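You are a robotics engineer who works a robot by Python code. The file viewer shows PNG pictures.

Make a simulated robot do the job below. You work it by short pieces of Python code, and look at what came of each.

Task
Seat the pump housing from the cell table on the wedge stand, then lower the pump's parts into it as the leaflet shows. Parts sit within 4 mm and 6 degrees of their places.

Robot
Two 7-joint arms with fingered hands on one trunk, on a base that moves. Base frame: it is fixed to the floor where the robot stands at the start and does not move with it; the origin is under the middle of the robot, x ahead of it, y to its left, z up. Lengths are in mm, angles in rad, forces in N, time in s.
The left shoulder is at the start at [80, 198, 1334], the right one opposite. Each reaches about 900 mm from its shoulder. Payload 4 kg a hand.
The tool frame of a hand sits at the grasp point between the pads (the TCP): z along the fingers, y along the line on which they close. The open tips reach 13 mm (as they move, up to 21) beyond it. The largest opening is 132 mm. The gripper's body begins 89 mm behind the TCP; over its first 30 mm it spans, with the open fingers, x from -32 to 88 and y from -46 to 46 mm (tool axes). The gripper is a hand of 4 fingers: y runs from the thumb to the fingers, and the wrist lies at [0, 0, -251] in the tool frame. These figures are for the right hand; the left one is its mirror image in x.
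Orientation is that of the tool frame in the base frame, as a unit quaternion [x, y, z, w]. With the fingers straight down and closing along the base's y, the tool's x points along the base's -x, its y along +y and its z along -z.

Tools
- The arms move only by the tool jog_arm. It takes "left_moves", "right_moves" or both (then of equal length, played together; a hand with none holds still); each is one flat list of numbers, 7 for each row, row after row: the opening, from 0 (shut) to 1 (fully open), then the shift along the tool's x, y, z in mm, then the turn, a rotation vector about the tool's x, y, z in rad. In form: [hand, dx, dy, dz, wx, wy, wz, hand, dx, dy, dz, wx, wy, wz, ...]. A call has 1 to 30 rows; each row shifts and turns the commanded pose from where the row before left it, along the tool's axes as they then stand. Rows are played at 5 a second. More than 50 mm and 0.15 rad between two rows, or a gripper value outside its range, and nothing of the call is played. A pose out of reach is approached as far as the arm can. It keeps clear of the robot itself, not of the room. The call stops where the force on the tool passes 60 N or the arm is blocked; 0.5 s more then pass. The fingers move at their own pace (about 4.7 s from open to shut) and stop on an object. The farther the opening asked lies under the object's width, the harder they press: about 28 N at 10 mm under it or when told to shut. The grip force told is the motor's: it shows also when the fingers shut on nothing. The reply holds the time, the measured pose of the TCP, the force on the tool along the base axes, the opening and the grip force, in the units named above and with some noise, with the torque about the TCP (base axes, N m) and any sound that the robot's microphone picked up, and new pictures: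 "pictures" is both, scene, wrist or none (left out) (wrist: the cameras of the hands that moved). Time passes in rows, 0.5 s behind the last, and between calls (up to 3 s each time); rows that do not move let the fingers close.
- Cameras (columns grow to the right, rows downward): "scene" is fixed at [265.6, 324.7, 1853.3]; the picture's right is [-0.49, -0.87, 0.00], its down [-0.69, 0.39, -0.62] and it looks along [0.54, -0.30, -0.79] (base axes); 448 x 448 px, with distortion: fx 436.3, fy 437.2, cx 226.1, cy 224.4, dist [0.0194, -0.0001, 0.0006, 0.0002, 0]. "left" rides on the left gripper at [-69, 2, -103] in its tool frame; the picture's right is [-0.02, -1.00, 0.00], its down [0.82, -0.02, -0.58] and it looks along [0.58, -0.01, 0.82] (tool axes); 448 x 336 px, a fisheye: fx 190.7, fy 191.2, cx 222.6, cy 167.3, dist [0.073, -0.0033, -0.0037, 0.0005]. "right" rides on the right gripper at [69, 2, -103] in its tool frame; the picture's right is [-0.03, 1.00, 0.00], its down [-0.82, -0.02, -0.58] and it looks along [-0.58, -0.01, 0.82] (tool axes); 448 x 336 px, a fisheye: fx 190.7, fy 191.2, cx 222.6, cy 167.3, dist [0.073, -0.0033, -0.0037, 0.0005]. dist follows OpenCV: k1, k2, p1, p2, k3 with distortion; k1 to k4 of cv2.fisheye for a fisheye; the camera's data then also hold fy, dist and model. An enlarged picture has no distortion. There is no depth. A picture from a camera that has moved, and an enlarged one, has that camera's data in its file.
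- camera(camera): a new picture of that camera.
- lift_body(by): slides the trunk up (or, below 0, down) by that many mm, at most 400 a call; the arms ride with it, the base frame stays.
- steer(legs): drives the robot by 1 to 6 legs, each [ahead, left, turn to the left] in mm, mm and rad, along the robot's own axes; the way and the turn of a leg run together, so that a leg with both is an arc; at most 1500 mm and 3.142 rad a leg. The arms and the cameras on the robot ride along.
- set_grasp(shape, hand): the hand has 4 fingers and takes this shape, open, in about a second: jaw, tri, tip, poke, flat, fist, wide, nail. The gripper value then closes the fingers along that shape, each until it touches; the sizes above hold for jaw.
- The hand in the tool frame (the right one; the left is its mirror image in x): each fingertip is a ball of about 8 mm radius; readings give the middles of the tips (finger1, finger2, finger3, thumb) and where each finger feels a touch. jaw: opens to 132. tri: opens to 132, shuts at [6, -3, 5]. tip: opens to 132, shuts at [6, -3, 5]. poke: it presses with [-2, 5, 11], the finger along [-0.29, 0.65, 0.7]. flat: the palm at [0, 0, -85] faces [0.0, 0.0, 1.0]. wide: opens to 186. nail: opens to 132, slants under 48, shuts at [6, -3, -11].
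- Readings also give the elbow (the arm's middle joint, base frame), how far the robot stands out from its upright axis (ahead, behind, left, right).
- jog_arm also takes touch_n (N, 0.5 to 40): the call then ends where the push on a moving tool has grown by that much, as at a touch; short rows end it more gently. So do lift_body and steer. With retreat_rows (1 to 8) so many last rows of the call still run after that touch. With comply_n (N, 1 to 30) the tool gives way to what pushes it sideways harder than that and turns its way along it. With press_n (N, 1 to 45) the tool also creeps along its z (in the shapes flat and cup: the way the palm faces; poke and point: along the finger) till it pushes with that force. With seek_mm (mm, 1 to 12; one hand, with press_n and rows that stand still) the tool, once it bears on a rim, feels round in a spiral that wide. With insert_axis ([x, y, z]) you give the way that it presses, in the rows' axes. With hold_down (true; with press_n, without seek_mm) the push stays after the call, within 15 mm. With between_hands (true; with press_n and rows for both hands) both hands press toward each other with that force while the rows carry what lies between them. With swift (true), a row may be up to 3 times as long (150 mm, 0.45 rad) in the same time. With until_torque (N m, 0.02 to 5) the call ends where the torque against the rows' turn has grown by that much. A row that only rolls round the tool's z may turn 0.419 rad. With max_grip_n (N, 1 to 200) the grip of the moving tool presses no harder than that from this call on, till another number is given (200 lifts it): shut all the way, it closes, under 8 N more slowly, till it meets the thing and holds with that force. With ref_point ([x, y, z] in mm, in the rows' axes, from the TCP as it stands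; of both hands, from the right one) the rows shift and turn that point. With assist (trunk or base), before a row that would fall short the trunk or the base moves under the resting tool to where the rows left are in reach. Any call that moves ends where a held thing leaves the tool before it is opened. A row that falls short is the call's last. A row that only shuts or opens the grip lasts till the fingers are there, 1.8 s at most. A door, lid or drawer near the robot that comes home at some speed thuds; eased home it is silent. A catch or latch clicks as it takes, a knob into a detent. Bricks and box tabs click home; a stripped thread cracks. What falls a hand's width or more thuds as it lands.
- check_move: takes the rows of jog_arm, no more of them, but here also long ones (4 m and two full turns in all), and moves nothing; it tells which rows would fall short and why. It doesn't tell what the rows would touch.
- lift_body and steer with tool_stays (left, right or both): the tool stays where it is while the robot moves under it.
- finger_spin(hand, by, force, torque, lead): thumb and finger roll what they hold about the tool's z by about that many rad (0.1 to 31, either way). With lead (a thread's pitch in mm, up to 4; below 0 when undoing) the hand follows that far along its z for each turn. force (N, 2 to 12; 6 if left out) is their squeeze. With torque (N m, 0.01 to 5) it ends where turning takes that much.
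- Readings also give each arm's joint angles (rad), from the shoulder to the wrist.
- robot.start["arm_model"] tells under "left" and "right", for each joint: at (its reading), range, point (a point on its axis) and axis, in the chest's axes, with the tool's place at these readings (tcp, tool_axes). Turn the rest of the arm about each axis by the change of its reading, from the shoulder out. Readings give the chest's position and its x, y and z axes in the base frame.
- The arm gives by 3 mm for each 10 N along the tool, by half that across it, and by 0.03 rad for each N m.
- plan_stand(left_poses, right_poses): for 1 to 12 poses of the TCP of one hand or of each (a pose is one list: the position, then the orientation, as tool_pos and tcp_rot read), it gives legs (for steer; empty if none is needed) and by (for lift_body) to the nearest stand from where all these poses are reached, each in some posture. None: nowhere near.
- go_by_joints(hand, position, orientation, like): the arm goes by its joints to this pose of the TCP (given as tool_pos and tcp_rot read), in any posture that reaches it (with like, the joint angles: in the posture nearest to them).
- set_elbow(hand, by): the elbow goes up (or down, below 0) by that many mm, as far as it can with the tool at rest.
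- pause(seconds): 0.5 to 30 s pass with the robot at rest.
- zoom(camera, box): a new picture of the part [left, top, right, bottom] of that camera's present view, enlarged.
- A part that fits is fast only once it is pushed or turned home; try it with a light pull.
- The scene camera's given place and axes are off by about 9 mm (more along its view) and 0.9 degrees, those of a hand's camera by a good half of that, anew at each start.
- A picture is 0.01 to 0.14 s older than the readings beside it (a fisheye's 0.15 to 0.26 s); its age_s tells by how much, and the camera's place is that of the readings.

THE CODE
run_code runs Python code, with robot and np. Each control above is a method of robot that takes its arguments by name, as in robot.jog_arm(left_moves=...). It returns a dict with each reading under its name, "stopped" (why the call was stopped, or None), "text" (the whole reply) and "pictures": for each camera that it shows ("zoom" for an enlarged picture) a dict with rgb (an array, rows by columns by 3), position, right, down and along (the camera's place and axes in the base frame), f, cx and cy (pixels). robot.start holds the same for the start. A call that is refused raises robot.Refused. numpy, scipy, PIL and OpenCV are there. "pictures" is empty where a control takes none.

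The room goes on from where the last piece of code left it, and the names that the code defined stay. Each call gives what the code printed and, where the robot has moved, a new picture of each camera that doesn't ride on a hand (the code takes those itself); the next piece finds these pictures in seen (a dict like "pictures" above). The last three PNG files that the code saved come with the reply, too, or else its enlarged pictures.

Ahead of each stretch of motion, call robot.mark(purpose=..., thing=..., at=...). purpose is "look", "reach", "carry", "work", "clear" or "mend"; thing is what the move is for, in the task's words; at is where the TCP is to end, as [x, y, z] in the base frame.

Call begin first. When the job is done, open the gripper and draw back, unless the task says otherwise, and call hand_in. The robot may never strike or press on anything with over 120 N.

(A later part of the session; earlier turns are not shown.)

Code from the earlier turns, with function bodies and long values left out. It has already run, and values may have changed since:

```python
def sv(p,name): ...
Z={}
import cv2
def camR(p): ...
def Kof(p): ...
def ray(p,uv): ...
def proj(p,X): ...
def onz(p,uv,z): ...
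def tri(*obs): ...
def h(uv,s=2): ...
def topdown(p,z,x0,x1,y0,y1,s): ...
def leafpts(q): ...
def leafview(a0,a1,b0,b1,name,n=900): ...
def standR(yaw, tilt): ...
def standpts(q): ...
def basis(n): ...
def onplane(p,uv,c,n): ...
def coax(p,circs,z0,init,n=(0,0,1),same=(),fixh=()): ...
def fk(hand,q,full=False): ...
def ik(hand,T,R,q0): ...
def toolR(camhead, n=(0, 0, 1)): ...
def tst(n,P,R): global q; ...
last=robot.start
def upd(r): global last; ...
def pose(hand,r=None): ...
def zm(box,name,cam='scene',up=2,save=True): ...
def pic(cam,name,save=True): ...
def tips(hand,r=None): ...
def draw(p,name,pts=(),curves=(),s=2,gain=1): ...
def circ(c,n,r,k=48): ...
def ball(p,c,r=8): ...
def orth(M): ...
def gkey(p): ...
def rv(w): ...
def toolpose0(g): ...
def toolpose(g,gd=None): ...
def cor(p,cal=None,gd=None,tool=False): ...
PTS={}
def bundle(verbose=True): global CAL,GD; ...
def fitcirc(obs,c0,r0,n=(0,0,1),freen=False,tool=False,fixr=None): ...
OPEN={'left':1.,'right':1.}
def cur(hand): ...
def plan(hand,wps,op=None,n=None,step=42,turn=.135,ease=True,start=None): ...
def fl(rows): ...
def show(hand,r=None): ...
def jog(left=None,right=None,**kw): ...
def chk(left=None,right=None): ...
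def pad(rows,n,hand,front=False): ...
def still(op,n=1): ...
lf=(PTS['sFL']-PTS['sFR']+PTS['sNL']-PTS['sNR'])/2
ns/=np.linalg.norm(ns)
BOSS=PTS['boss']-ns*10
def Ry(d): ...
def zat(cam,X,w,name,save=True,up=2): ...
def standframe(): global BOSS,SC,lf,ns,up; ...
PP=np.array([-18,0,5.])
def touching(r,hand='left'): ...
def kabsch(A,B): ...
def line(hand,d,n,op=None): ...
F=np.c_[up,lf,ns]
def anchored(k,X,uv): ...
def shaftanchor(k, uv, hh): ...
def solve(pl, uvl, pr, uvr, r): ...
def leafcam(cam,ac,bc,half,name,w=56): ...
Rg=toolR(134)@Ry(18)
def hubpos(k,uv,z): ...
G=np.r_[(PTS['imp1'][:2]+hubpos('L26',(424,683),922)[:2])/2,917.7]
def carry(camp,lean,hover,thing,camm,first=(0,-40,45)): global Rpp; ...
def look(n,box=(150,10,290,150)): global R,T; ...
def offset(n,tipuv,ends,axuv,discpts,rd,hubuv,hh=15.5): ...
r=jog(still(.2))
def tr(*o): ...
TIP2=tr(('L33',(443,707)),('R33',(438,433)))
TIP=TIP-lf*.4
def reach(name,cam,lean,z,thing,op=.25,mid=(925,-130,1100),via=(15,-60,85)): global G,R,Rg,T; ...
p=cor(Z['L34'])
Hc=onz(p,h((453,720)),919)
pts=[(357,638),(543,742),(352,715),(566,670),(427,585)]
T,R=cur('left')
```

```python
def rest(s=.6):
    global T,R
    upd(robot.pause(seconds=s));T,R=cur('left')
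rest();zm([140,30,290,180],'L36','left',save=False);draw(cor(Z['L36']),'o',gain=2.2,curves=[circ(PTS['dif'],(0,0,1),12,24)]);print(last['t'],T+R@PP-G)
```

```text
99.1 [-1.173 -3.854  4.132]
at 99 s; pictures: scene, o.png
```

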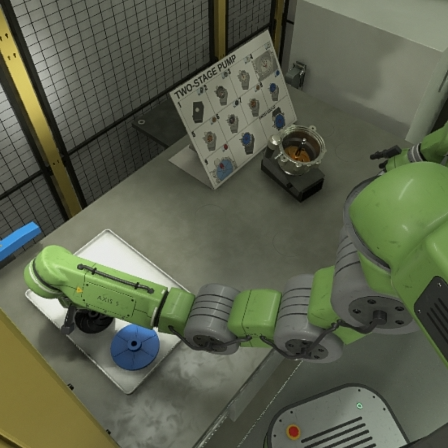

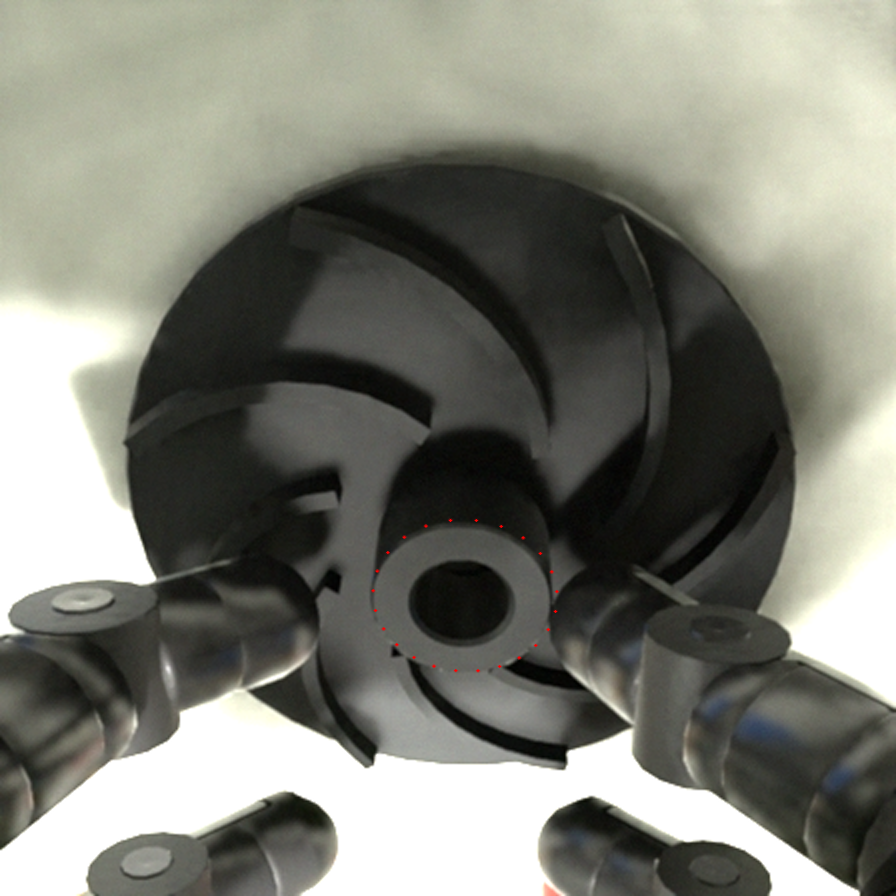

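```python
Hc=hubpos('L36',(462,601),919);print(Hc-PTS['dif']);G=np.r_[Hc[:2],917.8];Rg=toolR(137.5)@Ry(15)
jog(np.vstack([plan('left',[(G+[0,0,3]-Rg@PP,Rg),(G-Rg@PP,Rg)],n=2,op=.22),still(.22,2)]))
T,R=cur('left');zm([140,30,290,180],'L37','left',save=False);draw(cor(Z['L37']),'o',gain=2.2,curves=[circ(PTS['dif'],(0,0,1),12,24)]);print(T+R@PP-G)
```

```text
[-0.23  -0.287  0.085]
left t 100.0 stop None [834.9 356.3 929.9] z [ 0.191 -0.179 -0.965] xh -42.8 F [0.2, 0.0, 3.0] M [0.05, 0.02, 0.05] w 29.2 g 0.0 
  tips [[-17.6, 21.8, 5.8], [17.5, 21.8, 4.7], [17.7, -22.1, 5.0], [-18.1, -22.8, 4.7]] q [0.963, 0.405, 0.436, 0.887, 0.993, -2.117, -2.339] chest [305.9, -150.1, 1400.9]
  | left_mean force: [0.34, -0.15, 3.13]
  | left_touch: [[-23.6, 24.4, 12.3], -, -, [-16.9, -24.1, 14.1]]
  | right_mean force: [-0.33, -0.15, 0.1]
  | left joints allow a turn about the tool's z of: [0.698, -5.585]
[-1.141  1.018  1.882]
at 100 s; pictures: scene, o.png
```

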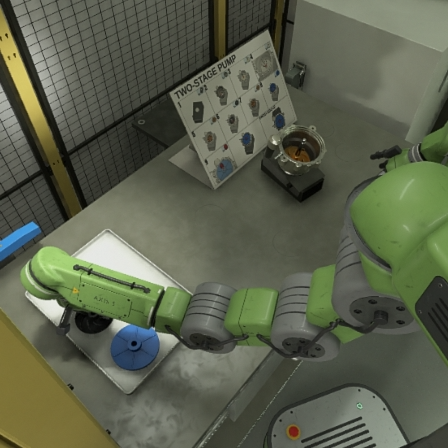

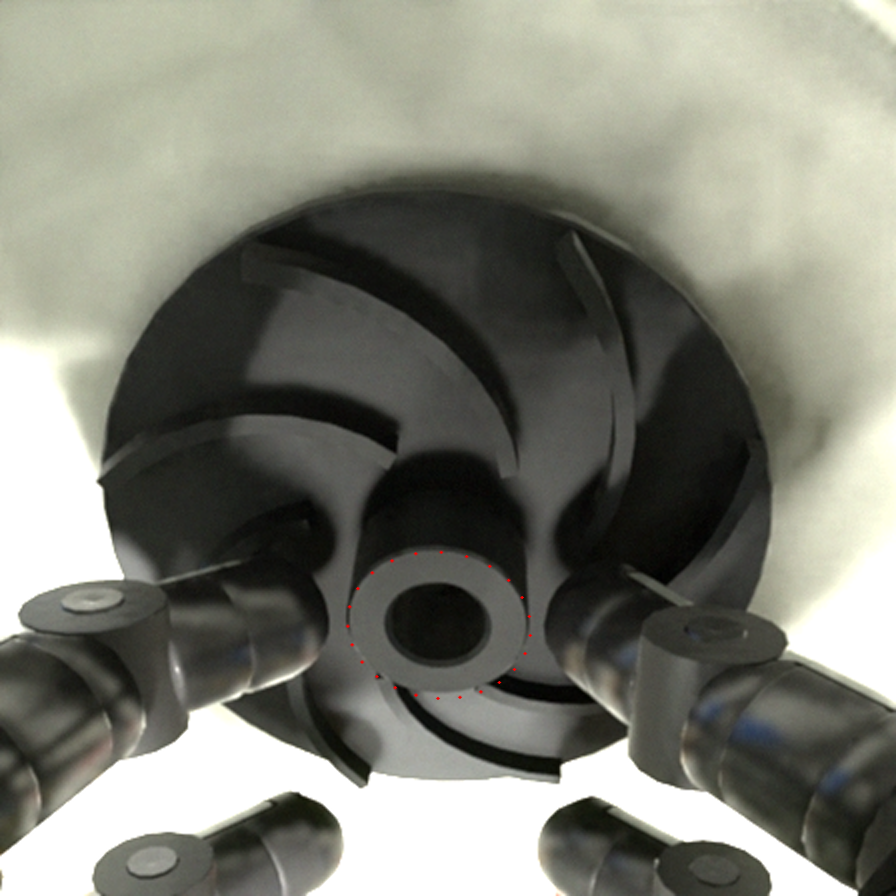

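```python
Hc=hubpos('L37',(438,623),919);d=Hc-(T+R@PP);print(d)
jog(np.vstack([line('left',[d[0],d[1],-.7],1),still(.08),still(.08,2)]));T,R=cur('left');zm([140,30,290,180],'L38','left',save=False);draw(Z['L38'],'o',gain=2.2);print(T+R@PP-G)
```

```text
[ 0.374  0.053 -0.682]
left t 101.9 stop None [836.  356.6 927.7] z [ 0.19  -0.179 -0.965] xh -42.8 F [-0.8, -0.6, 2.3] M [0.07, 0.02, 0.01] w 17.3 g 20.0 
  tips [[-18.2, 16.6, 3.8], [18.3, 5.3, 1.1], [18.0, -5.0, 1.4], [-18.2, -14.9, 3.8]] q [0.963, 0.414, 0.429, 0.88, 0.99, -2.11, -2.342] chest [305.9, -149.8, 1400.8]
  | left_mean force: [-0.81, -0.04, 2.83]
  | left_touch: [[-17.8, 12.0, 5.0], -, -, [-16.9, -11.4, 5.1]]
  | right_mean force: [0.03, -0.01, 0.08]
  | left joints allow a turn about the tool's z of: [0.698, -5.585]
[-0.843  1.129  0.421]
at 102 s; pictures: scene, o.png
```

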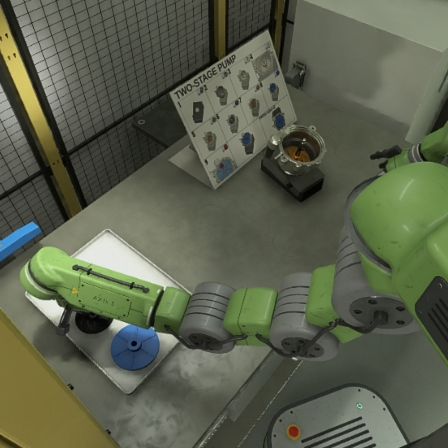

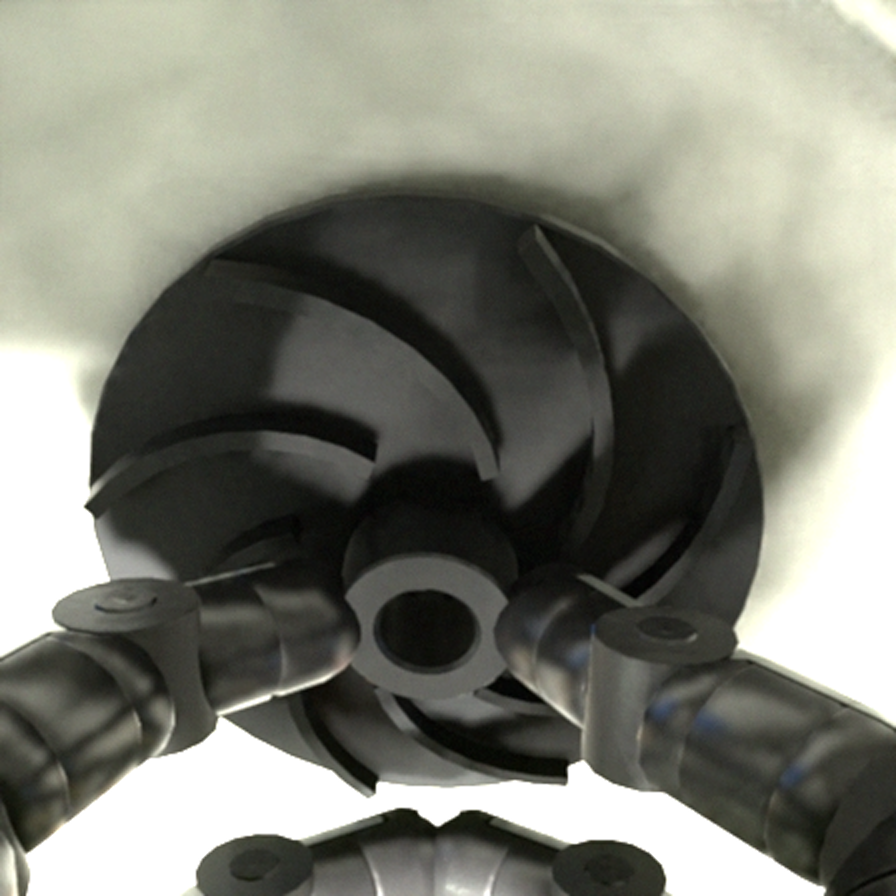

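```python
HH=R.T@(hubpos('L38',(428,631),919)-T);NH=R.T@[0,0,1.];print(HH)
P=onz(cor(Z['L38']),h([(90,513),(532,240),(567,780),(371,794)]),911)-(T+R@HH);print(np.degrees(np.arctan2(P[:,1],P[:,0]))%45)
robot.mark(purpose='carry',thing='black diffuser',at=fl(TIP-ns*53-toolR(78,ns)@Ry(15)@HH))
jog(np.vstack([line('left',[0,0,21],3),still(.08,1)]));T,R=cur('left');zm([140,30,290,180],'L39','left',save=False);draw(Z['L39'],'o',gain=2.2);
```

```text
[-17.401   0.952   4.357]
[32.677 32.447 32.564 31.977]
left t 103.0 stop None [835.4 356.4 948.3] z [ 0.19  -0.179 -0.965] xh -42.7 F [0.5, 0.1, -1.1] M [-0.02, -0.01, -0.04] w 17.2 g 8.4 
  tips [[-18.0, 17.2, 5.1], [17.5, 5.9, 2.3], [17.9, -5.5, 2.8], [-18.5, -15.8, 4.6]] q [0.965, 0.393, 0.489, 0.89, 1.038, -2.189, -2.283] chest [305.7, -149.1, 1399.6]
  | left_touch: [[-18.5, 11.4, 5.7], -, -, [-19.2, -11.0, 4.4]]
  | left joints allow a turn about the tool's z of: [0.698, -5.585]
at 103 s; pictures: scene, o.png
```

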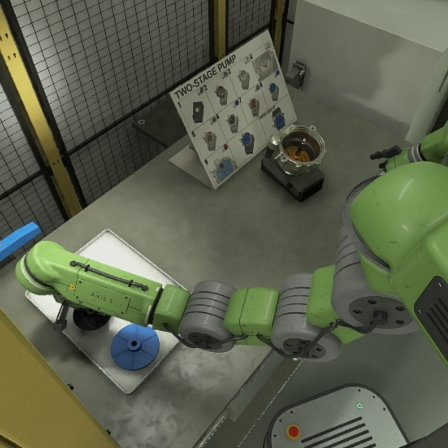

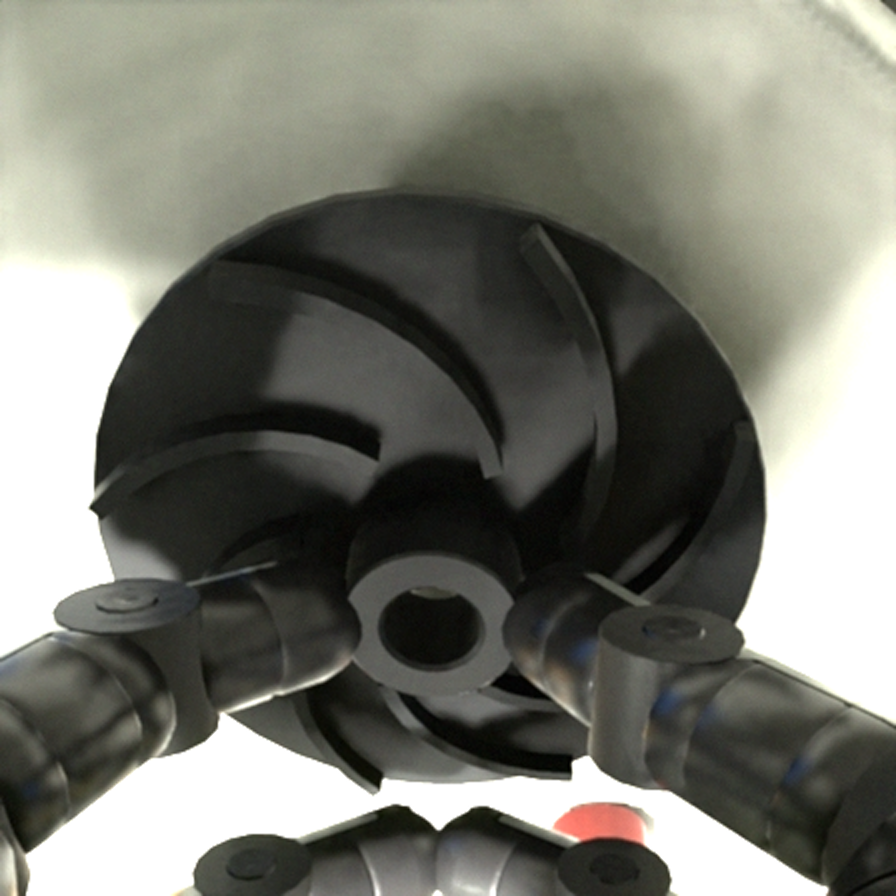

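```python
rest(.8);show('left');zm([140,30,290,180],'L40','left',save=False)
def shiftof(a,b,box):
    g=lambda k:cv2.cvtColor(np.asarray(Z[k]['rgb']),cv2.COLOR_RGB2GRAY).astype(np.float32)[box[1]//2:box[3]//2,box[0]//2:box[2]//2]
    A,B=g(a),g(b);M=np.eye(2,3,dtype=np.float32);return cv2.findTransformECC(A,B,M,cv2.MOTION_TRANSLATION)[1][:,2]*2
sh=shiftof('L39','L40',(370,540,495,690));print('creep px',sh)
def carry2(camp,lean,hover,camm,first=(0,-40,45),step=36,mid=(915,-20,1090)):
    global Rpp
    T,R=cur('left');Rpp=toolR(camp,ns)@Ry(lean);Rm=toolR(camm,ns+[0,0,1])@Ry(lean)
    rl=plan('left',[(T+first,None),(np.array(mid)-Rm@HH,Rm),(TIP+ns*(hover+20)+lf*70-Rpp@HH,Rpp),(TIP+ns*hover-Rpp@HH,Rpp)],step=step)
    t=robot.check_move(left_moves=fl(rl))['text'];print(len(rl),t)
    if t.startswith('every'):
        jog(np.vstack([rl,still(OPEN['left'],3)]));return True
if np.abs(sh).max()<2 and touching(last).count('[')>=3:
    carry2(78.3,15,26,103,first=(25,-60,25),step=33,mid=(915,-20,1060));look(41,(140,20,290,170))
```

```text
left t 103.8 stop None [835.5 356.3 948.4] z [ 0.187 -0.18  -0.966] xh -42.7 F [0.8, 0.1, -0.6] M [-0.02, -0.04, 0.0] w 17.2 g 7.9 
  tips [[-18.0, 17.2, 5.1], [17.5, 5.9, 2.3], [17.9, -5.5, 2.8], [-18.5, -15.8, 4.6]] q [0.965, 0.394, 0.489, 0.888, 1.038, -2.189, -2.283] chest [305.7, -149.1, 1399.6]
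  | left_mean force: [0.16, 0.11, -0.73]
  | left_touch: [[-17.7, 11.9, 4.6], -, -, [-19.4, -10.8, 4.1]]
  | right_mean force: [-0.03, 0.13, 0.04]
creep px [-0.371 -0.065]
22 every row is in reach
left fingertips at the last pose, as now bent (base frame): [[919.0, -289.0, 1093.0], [920.0, -325.0, 1104.0], [932.0, -328.0, 1107.0], [951.0, -296.0, 1100.0]]
left t 110.0 stop None [ 930.8 -310.4 1103.5] z [ 0.161 -0.216 -0.963] xh -104.4 F [0.1, 0.2, -0.3] M [-0.02, -0.01, 0.0] w 15.7 g 6.8 
  tips [[-18.4, 18.2, 4.7], [17.5, 5.9, 2.3], [18.5, -7.3, 2.0], [-18.5, -15.8, 4.6]] q [-0.367, 0.599, 0.6, 0.874, 0.937, -2.29, -1.958] chest [306.7, -152.7, 1398.2]
  | left_mean force: [0.14, -0.12, -0.61]
  | left_touch: [[-18.4, 12.5, 4.5], -, -, [-19.1, -11.2, 4.2]]
  | right_mean force: [-0.11, -0.05, 0.03]
  | left joints allow a turn about the tool's z of: [1.047, -5.236]
hub [-0.952 -2.649 22.476] axis [-0.002 -0.006  1.   ]
at 110 s; pictures: scene, L41.png, R41.png
```

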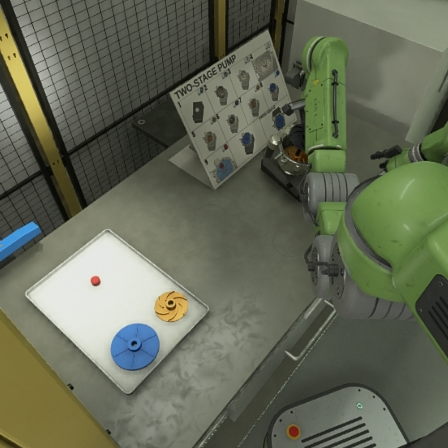

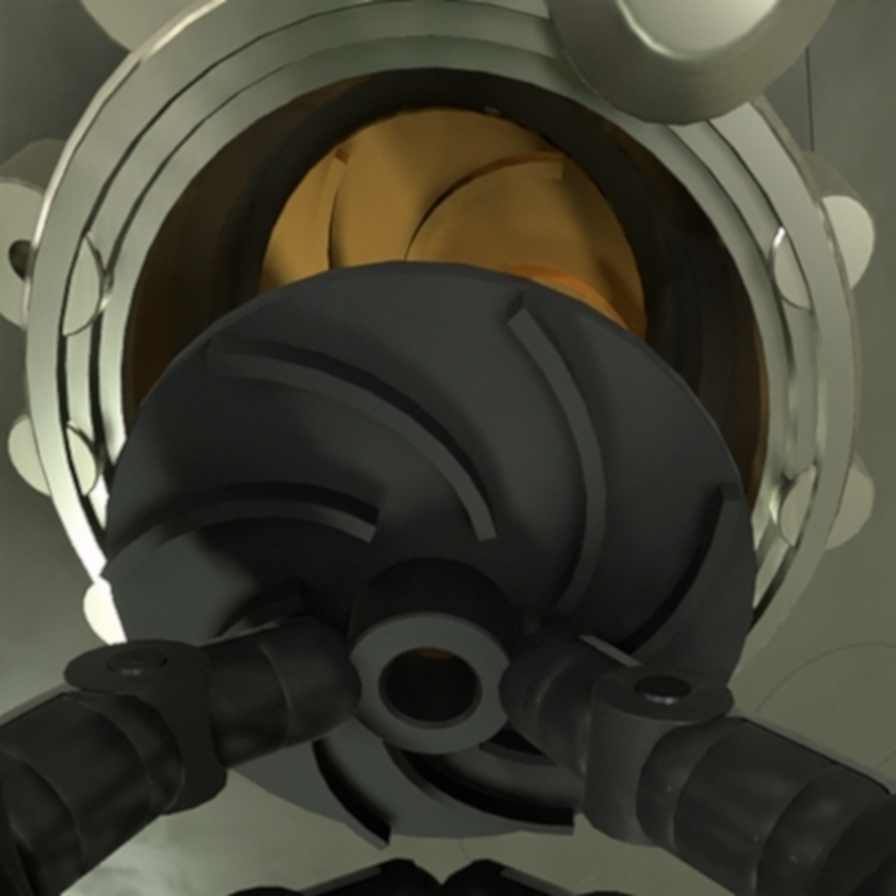

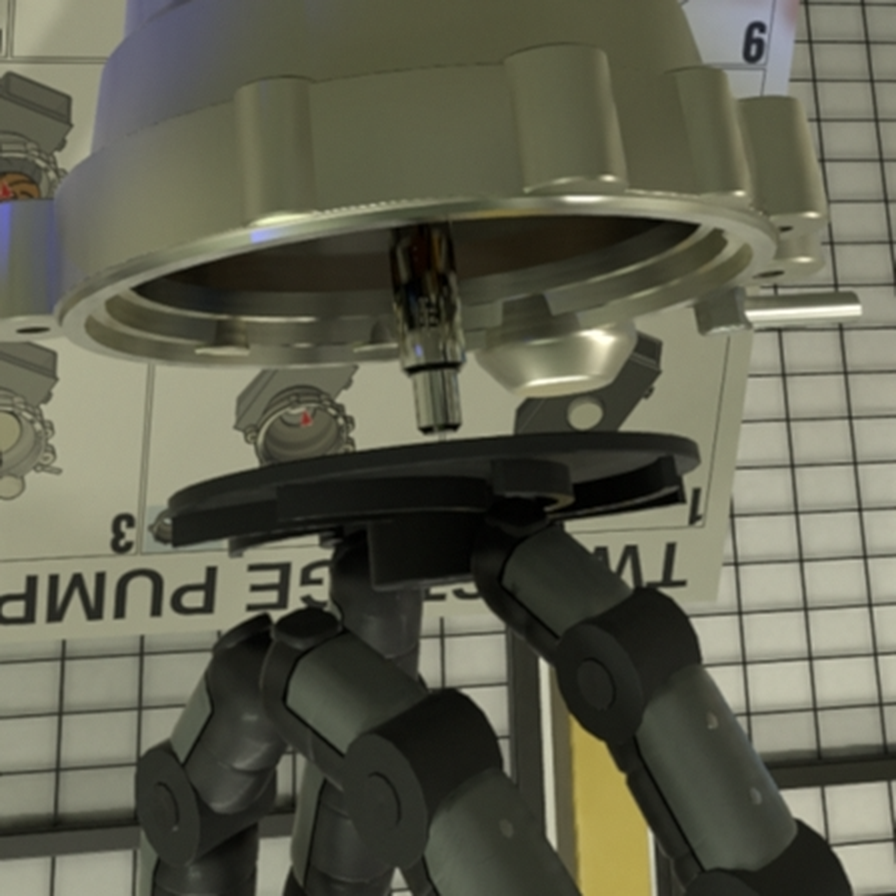

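```python
c=fitcirc([('L41',[(258,290),(648,335),(445,109),(305,181),(598,196)])],BOSS+ns*27,39.5,n=ns,fixr=39.5);print((c[0]-TIP)@F,c[3])
def axpix(n,hh): return (proj(cor(Z[f'L{n}']),TIP-ns*hh)+.5)*2-.5
o=offset(41,(440,434),[(167,514),(701,464)],axpix(41,80),[(105,545),(756,560),(420,268),(190,348),(660,358),(470,838),(270,797),(730,460),(130,442)],45,(430,687),12)
jog(np.vstack([line('left',F@[-o[0],-o[1],-4.5],1),still(.08,2)]));look(42,(140,20,290,170))
```

```text
[ -0.301  -0.431 -81.1  ] 0.47185527502783486
shift [ 0. -0. -0.]
disc centre [-0.932 -2.709  8.663] tilt [ 0.441 -0.649] [44.91  12.548] 2.1886250877125235
left t 111.1 stop None [ 932.9 -307.  1100.3] z [ 0.161 -0.216 -0.963] xh -104.4 F [1.3, -0.3, -0.4] M [0.0, -0.03, 0.02] w 16.1 g 6.7 
  tips [[-18.4, 18.2, 4.7], [18.2, 6.7, 2.4], [18.5, -7.3, 2.0], [-18.5, -15.8, 4.6]] q [-0.36, 0.595, 0.595, 0.878, 0.932, -2.279, -1.97] chest [306.7, -152.8, 1398.2]
  | left_mean force: [0.48, -0.29, -0.09]
  | left_touch: [[-18.0, 11.9, 4.7], -, -, [-19.6, -11.2, 5.1]]
  | right_mean force: [-0.14, 0.19, 0.23]
  | left joints allow a turn about the tool's z of: [1.047, -5.236]
hub [-0.278 -0.005 18.662] axis [-0.002 -0.005  1.   ]
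at 111 s; pictures: scene, L42.png, R42.png
```

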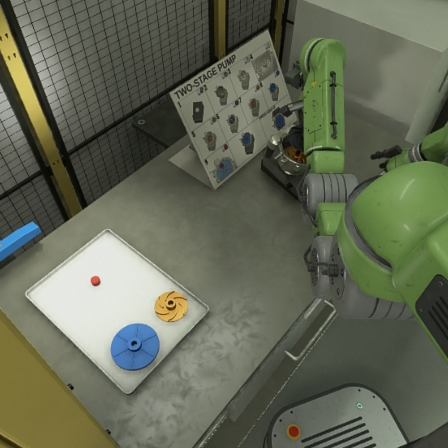

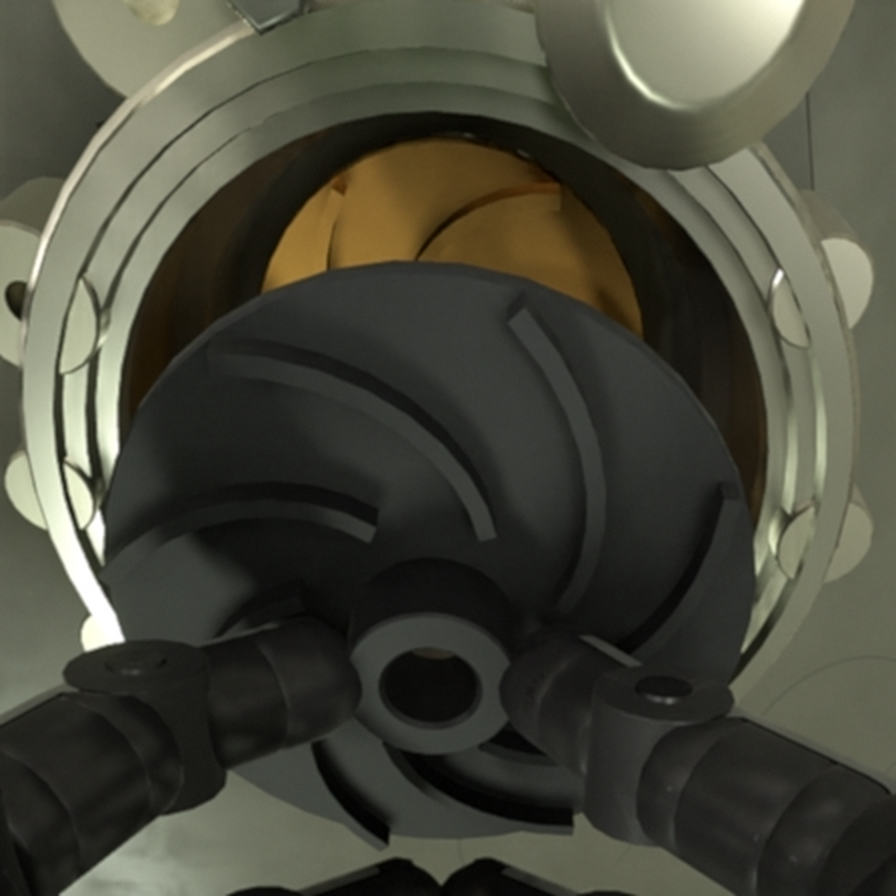

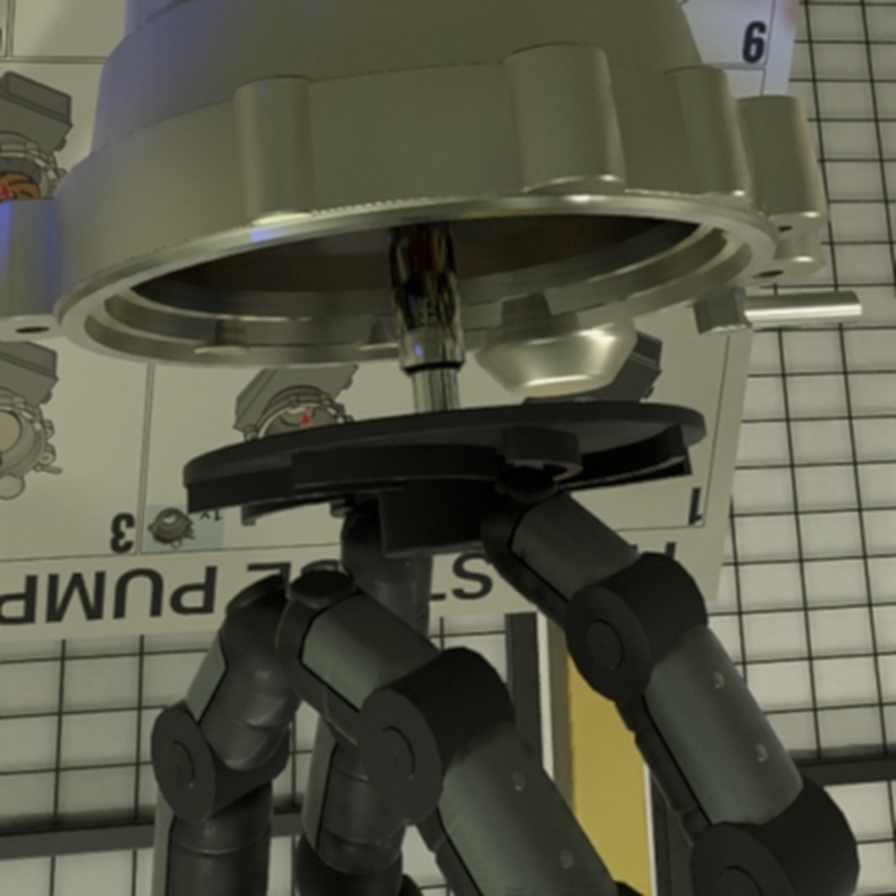

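```python
r=jog(np.vstack([line('left',F@[.3,-.2,-4],1),line('left',F@[0,0,-28],7)]),touch_n=4)
T,R=cur('left');d=(T+R@HH-TIP)@F;print(d)
if r['stopped'] is None and touching(r).count('[')>=3:
    r=jog(np.vstack([line('left',F@[-d[0]*.5,-d[1]*.5,-32],8),line('left',F@[0,0,-12],6)]),touch_n=3)
look(43,(100,20,340,260))
```

```text
left t 113.2 stop None [ 938.4 -306.4 1068.8] z [ 0.161 -0.216 -0.963] xh -104.4 F [0.0, -0.6, -0.2] M [-0.03, 0.01, -0.02] w 16.5 g 7.5 
  tips [[-18.4, 18.2, 4.7], [18.2, 6.7, 2.4], [18.5, -7.3, 2.0], [-18.5, -15.8, 4.6]] q [-0.353, 0.597, 0.522, 0.883, 0.866, -2.173, -2.053] chest [306.7, -152.9, 1398.2]
  | left_touch: [[-18.2, 12.2, 5.2], -, -, [-19.5, -11.3, 4.6]]
  | left joints allow a turn about the tool's z of: [0.873, -5.236]
[ -1.059   0.389 -12.379]
left t 116.1 stop stopped in row 12 (left hand): the force on the tool changed by as much as was asked; the commanded pose now lies on the row's line, as far along as the tool got [ 946.  -304.8 1033.9] z [ 0.163 -0.215 -0.963] xh -104.2 F [-1.0, -1.7, -0.8] M [-0.01, -0.01, 0.02] w 16.2 g 9.8 
  tips [[-18.4, 18.2, 4.7], [18.8, 5.8, 1.5], [17.8, -6.3, 1.3], [-17.9, -16.2, 5.4]] q [-0.342, 0.62, 0.431, 0.862, 0.789, -2.039, -2.149] chest [306.3, -153.1, 1398.2]
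  | left_touch: [[-17.9, 12.8, 5.0], -, -, [-19.2, -10.1, 4.3]]
  | left joints allow a turn about the tool's z of: [0.873, -5.236]
  | stopped in row 12 (left hand): the force on the tool changed by as much as was asked; the commanded pose now lies on the row's line, as far along as the tool got
hub [ -0.94    0.375 -48.594] axis [-0.002 -0.007  1.   ]
at 116 s; pictures: scene, L43.png, R43.png
```

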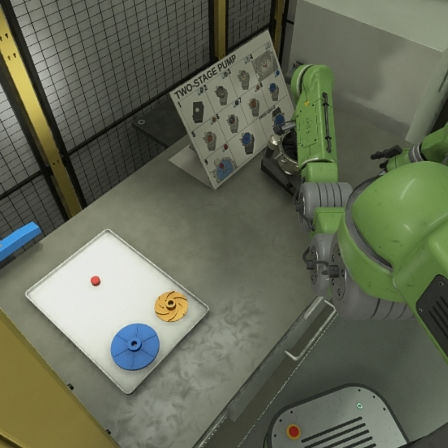

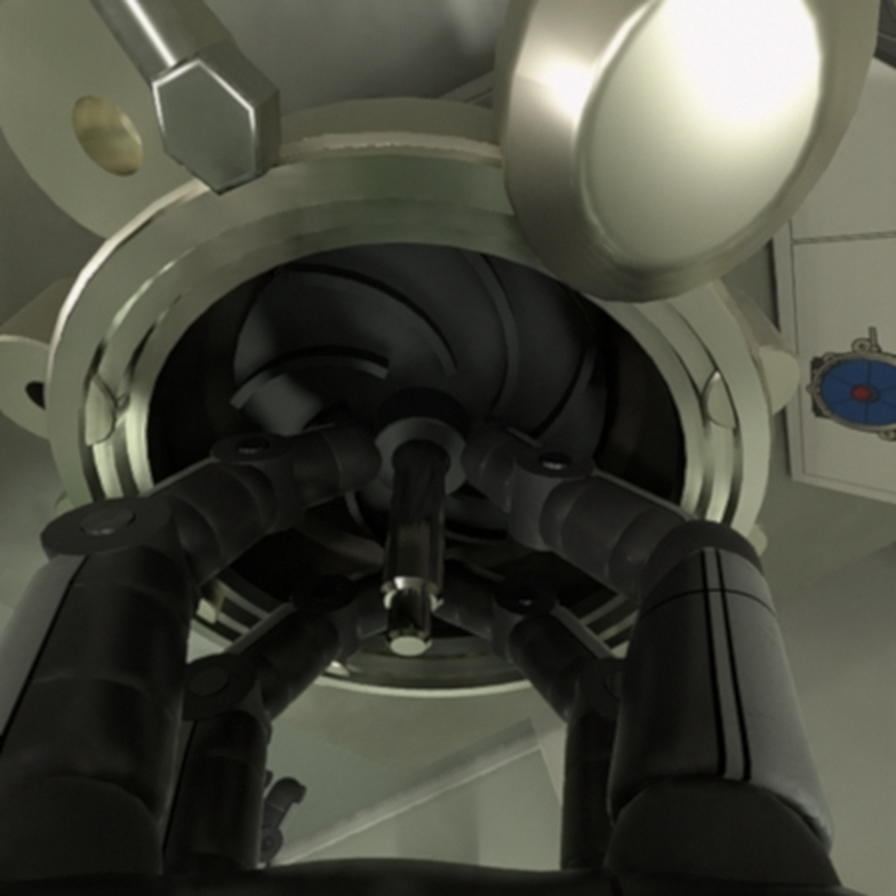

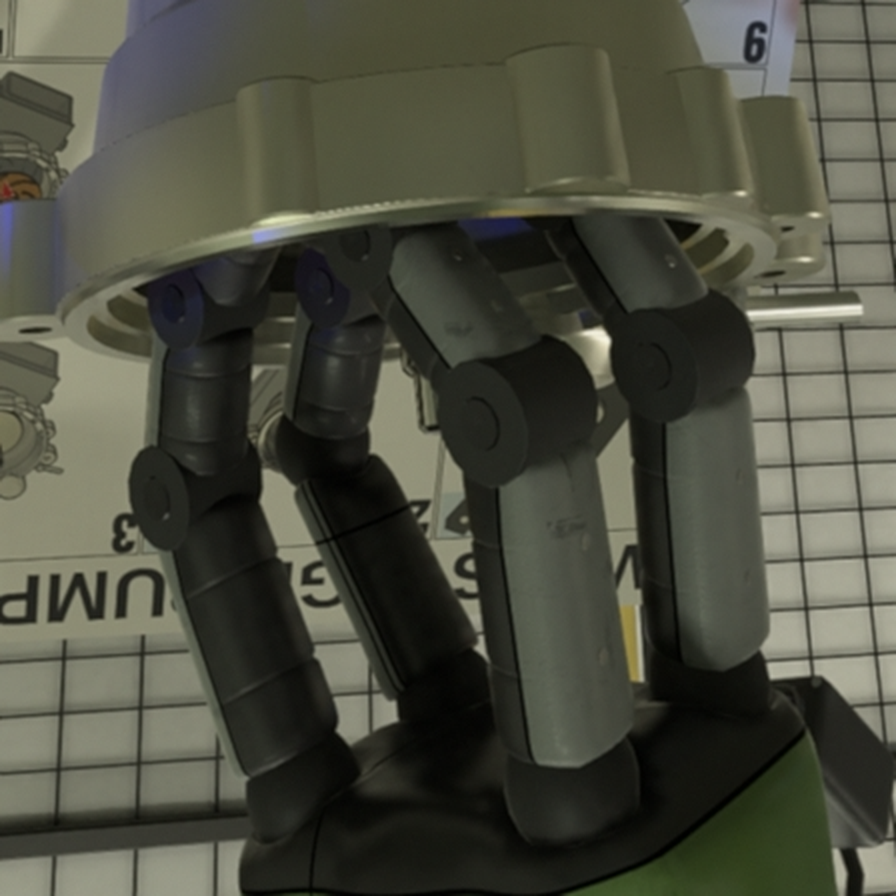

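```python
robot.mark(purpose='clear',thing='black diffuser',at=fl(T+ns*76))
r=jog(still(.195))
if r['stopped'] is None and np.linalg.norm(r['left_contact_force'])<8:
    jog(np.vstack([plan('left',[(T+ns*76,None)],step=25),still(.195)]))
look(44,(140,0,290,150));draw(Z['L44'],'L44',gain=2);zm([255,110,340,195],'S44p',save=False);draw(Z['S44p'],'S44p',gain=2);
```

```text
left t 117.2 stop None [ 947.3 -303.8 1034.6] z [ 0.163 -0.215 -0.963] xh -104.2 F [0.4, 0.1, 0.7] M [0.01, 0.03, 0.0] w 23.9 g 0.1 
  tips [[-17.8, 22.6, 5.6], [18.0, 10.5, 1.6], [18.3, -11.2, 1.3], [-18.2, -20.7, 5.0]] q [-0.342, 0.62, 0.431, 0.862, 0.789, -2.039, -2.149] chest [306.6, -152.8, 1398.3]
  | left_mean force: [-0.5, -0.92, 0.76]
  | left_touch: [[-24.3, 24.5, 11.9], -, -, -]
  | right_mean force: [-0.14, 0.13, -0.1]
  | left joints allow a turn about the tool's z of: [0.873, -5.236]
left t 118.4 stop None [ 930.8 -307.9 1106.2] z [ 0.163 -0.215 -0.963] xh -104.3 F [0.2, -0.7, -0.8] M [-0.01, 0.01, 0.02] w 26.6 g 0.1 
  tips [[-18.1, 20.3, 5.6], [18.2, 20.6, 5.0], [17.8, -19.7, 4.7], [-17.9, -20.9, 5.4]] q [-0.363, 0.586, 0.63, 0.862, 0.942, -2.299, -1.955] chest [306.5, -152.7, 1398.2]
  | left joints allow a turn about the tool's z of: [1.047, -5.236]
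hub [-0.348  0.049 25.713] axis [-0.004 -0.006  1.   ]
at 118 s; pictures: scene, R44.png, L44.png, S44p.png
```

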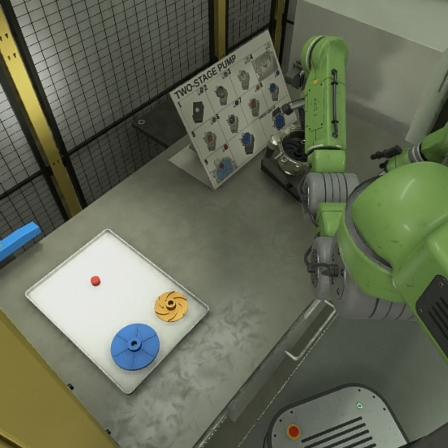

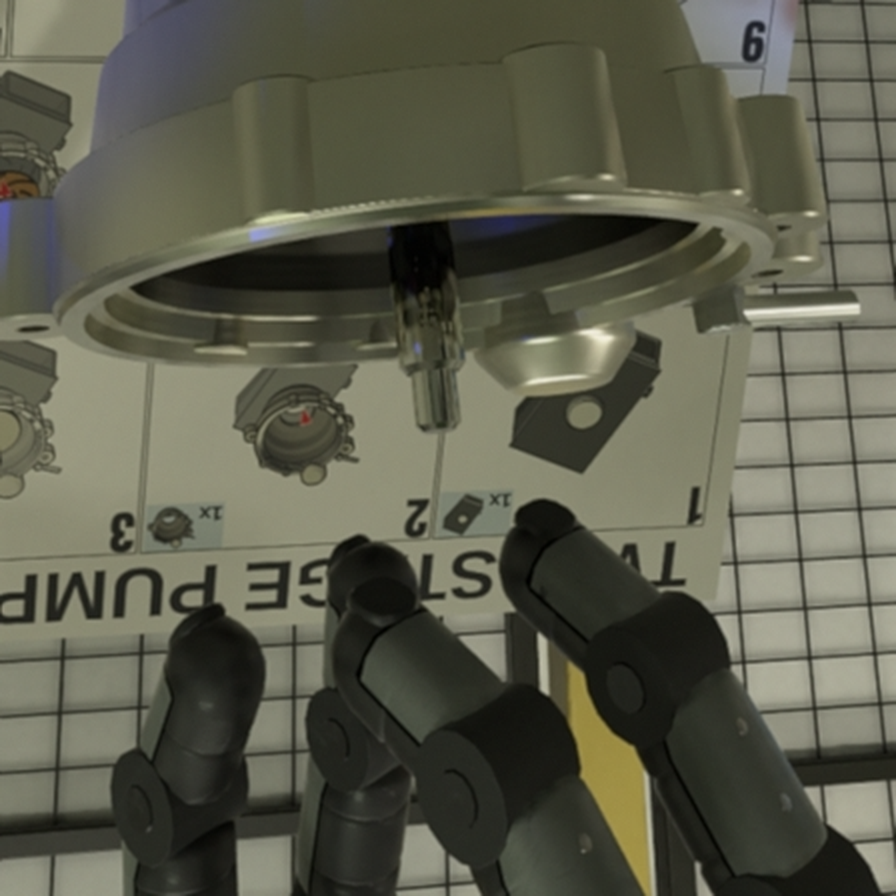

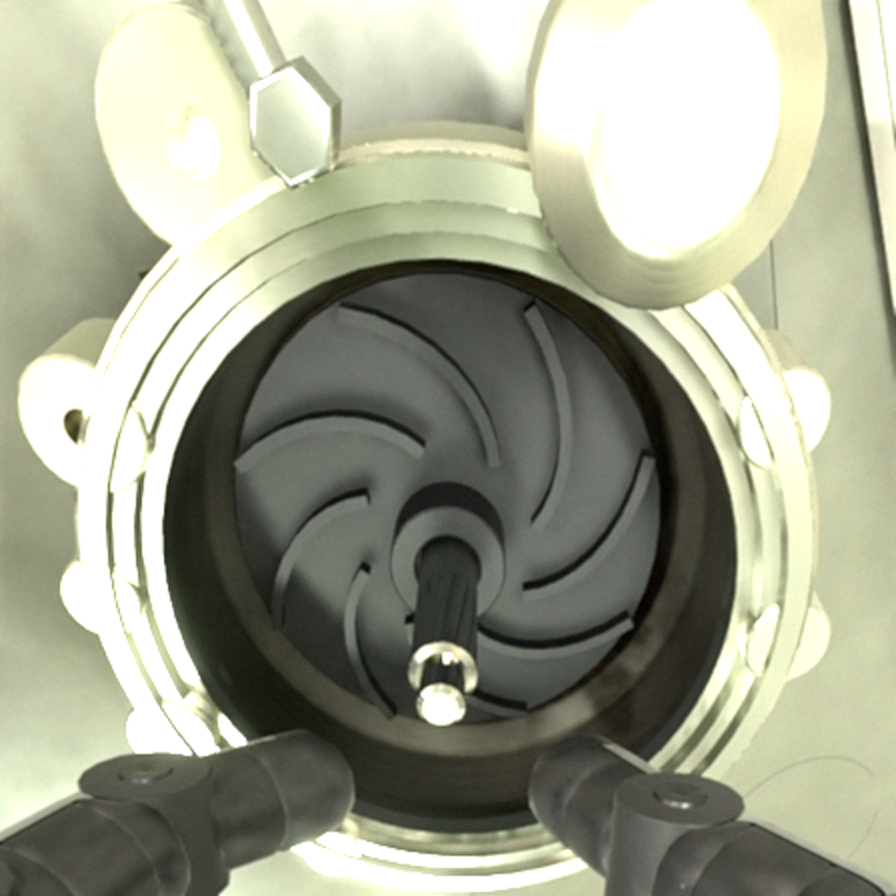

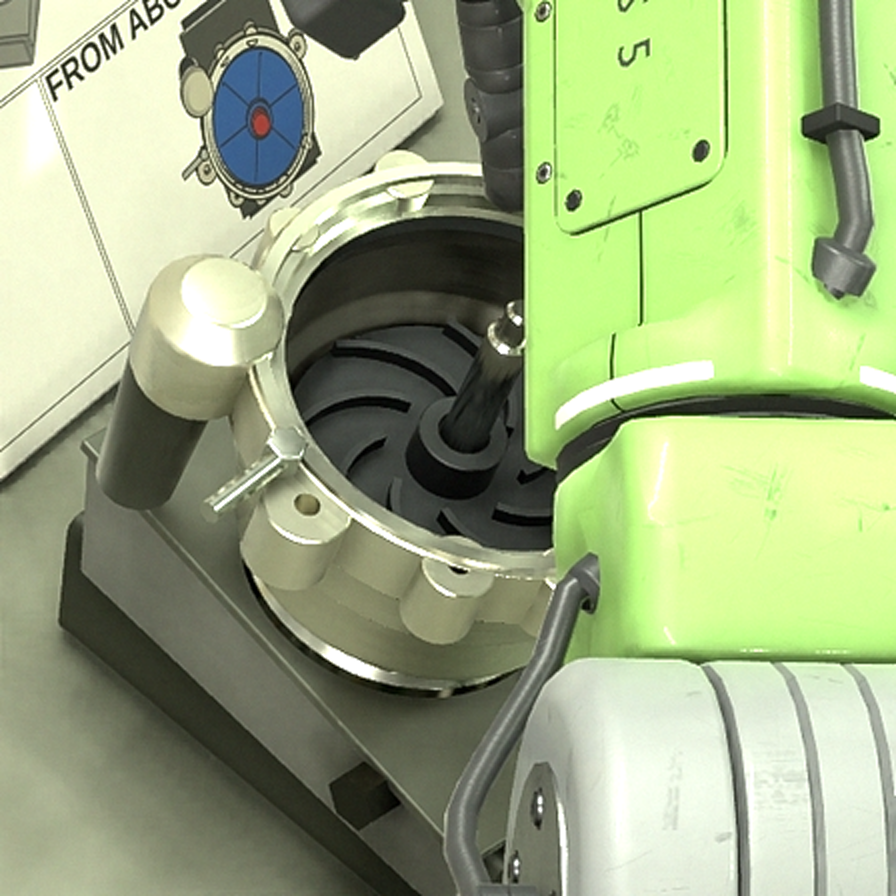

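```python
def onaxis(k,uv):
    p=cor(Z[k]);d=ray(p,h(uv));t=np.linalg.lstsq(np.c_[d,-ns],TIP-p['position'],rcond=None)[0];X=p['position']+t[0]*d;return ((X-BOSS)@F).round(1)
tr(('L44',(448,565)),('S44p',(463,428)));tr(('L44',(441,707)),('R44',(438,432)))
print(onaxis('S44p',(463,428)),onaxis('S33p',(446,466)),onaxis('S15p',(517,310)),onaxis('S25p',(422,506)))
print(onaxis('L44',(448,565)),onaxis('L33',(453,515)))
c=fitcirc([('L44',[(237,466),(340,315),(530,313),(650,458),(630,628),(525,712),(390,718),(278,630)])],BOSS+ns*51,44.5,n=ns,freen=True,fixr=44.5);print((c[0]-BOSS)@F,c[2]@F,c[3])
P=(onplane(cor(Z['L44']),h([(237,466),(340,315),(530,313),(650,458),(630,628)]),c[0],ns)-c[0])@F;print((np.degrees(np.arctan2(P[:,1],P[:,0]))+9)%45)
P=onz(cor(Z['L38']),h([(90,513),(532,240),(567,780),(371,794)]),911)-hubpos('L38',(428,631),919);print(np.hypot(P[:,0],P[:,1]))
Rg=toolR(136)@Ry(15);G=np.r_[PTS['imp2'][:2],918];Rm=toolR(105,ns+[0,0,1])@Ry(17)
rl=plan('left',[(np.array([900,-130,1095])-Rm@PP,Rm),(G+[35,-50,80]-Rg@PP,Rg),(G+[0,0,24]-Rg@PP,Rg),(G-Rg@PP,Rg)],op=.25);chk(rl)
```

```text
rel [-0.291  3.973 62.382] [0.09 0.09]
  rel [ -0.726   2.233 110.275] [0.45 0.45]
[ 0.2  2.8 61. ] [ 0.   2.7 44.7] [  0.7   3.  109.5] [ 1.1  3.2 26. ]
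[-0.5  3.4 60.9] [ 1.1  2.8 47.7]
[-1.241  1.949 51.126] [-0.004 -0.046  0.999] 0.6035255666134276
[13.049 13.221 13.499 13.975 12.489]
[43.638 44.311 42.733 42.758]
every row is in reach
left fingertips at the last pose, as now bent (base frame): [[743.0, 186.0, 918.0], [769.0, 162.0, 927.0], [797.0, 191.0, 927.0], [772.0, 216.0, 918.0]]
at 118 s; pictures: scene
```

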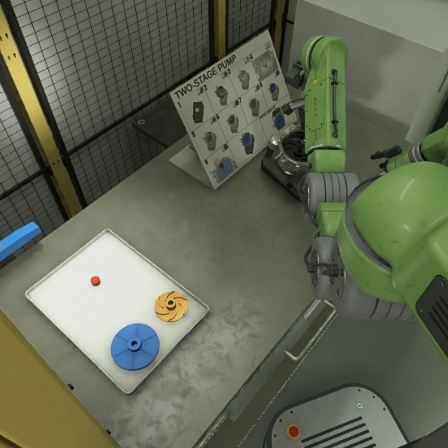

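```python
TIP=BOSS+F@[0,2.6,110.3]
reach('imp2',136,15,918.2,'second impeller',mid=(900,-130,1095),via=(35,-50,80));rest(.5);print(T+R@PP-G)
jog(np.vstack([plan('left',[(G+[0,0,13]-R@PP,None),(G+[0,0,5]-R@PP,None)],op=.23,step=9),still(.23)]))
T,R=cur('left');zm([140,30,290,180],'L45','left',save=False);draw(cor(Z['L45']),'o',curves=[circ(PTS['imp2'],(0,0,1),12,24)]);print(T+R@PP-G);zm([255,110,340,195],'S45p');
```

```text
14 every row is in reach
left fingertips at the last pose, as now bent (base frame): [[743.0, 185.0, 918.0], [769.0, 162.0, 928.0], [797.0, 191.0, 928.0], [772.0, 216.0, 918.0]]
left t 122.3 stop None [769.4 188.2 954. ] z [ 0.186 -0.185 -0.965] xh -44.2 F [0.7, -0.3, 0.8] M [-0.03, -0.04, 0.0] w 34.5 g 0.1 
  tips [[-18.2, 24.1, 4.4], [17.8, 23.7, 4.9], [18.2, -24.0, 4.8], [-19.6, -24.4, 5.0]] q [0.771, -0.314, 0.892, 1.379, 1.201, -2.421, -1.915] chest [305.8, -150.1, 1395.7]
  | left joints allow a turn about the tool's z of: [1.222, -5.236]
[-0.11  -0.993 25.377]
[-0.007 -1.047 25.48 ]
left t 123.9 stop None [770.2 190.  933.1] z [ 0.186 -0.185 -0.965] xh -44.2 F [0.5, -1.1, 0.7] M [0.0, -0.01, 0.01] w 29.1 g 0.0 
  tips [[-17.4, 23.1, 5.1], [17.9, 23.6, 5.2], [17.2, -23.4, 4.6], [-19.2, -23.4, 5.1]] q [0.773, -0.288, 0.817, 1.382, 1.138, -2.339, -1.99] chest [305.8, -150.3, 1395.7]
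  | left joints allow a turn about the tool's z of: [1.047, -5.236]
[0.673 0.16  5.369]
at 124 s; pictures: scene, o.png, S45p.png
```

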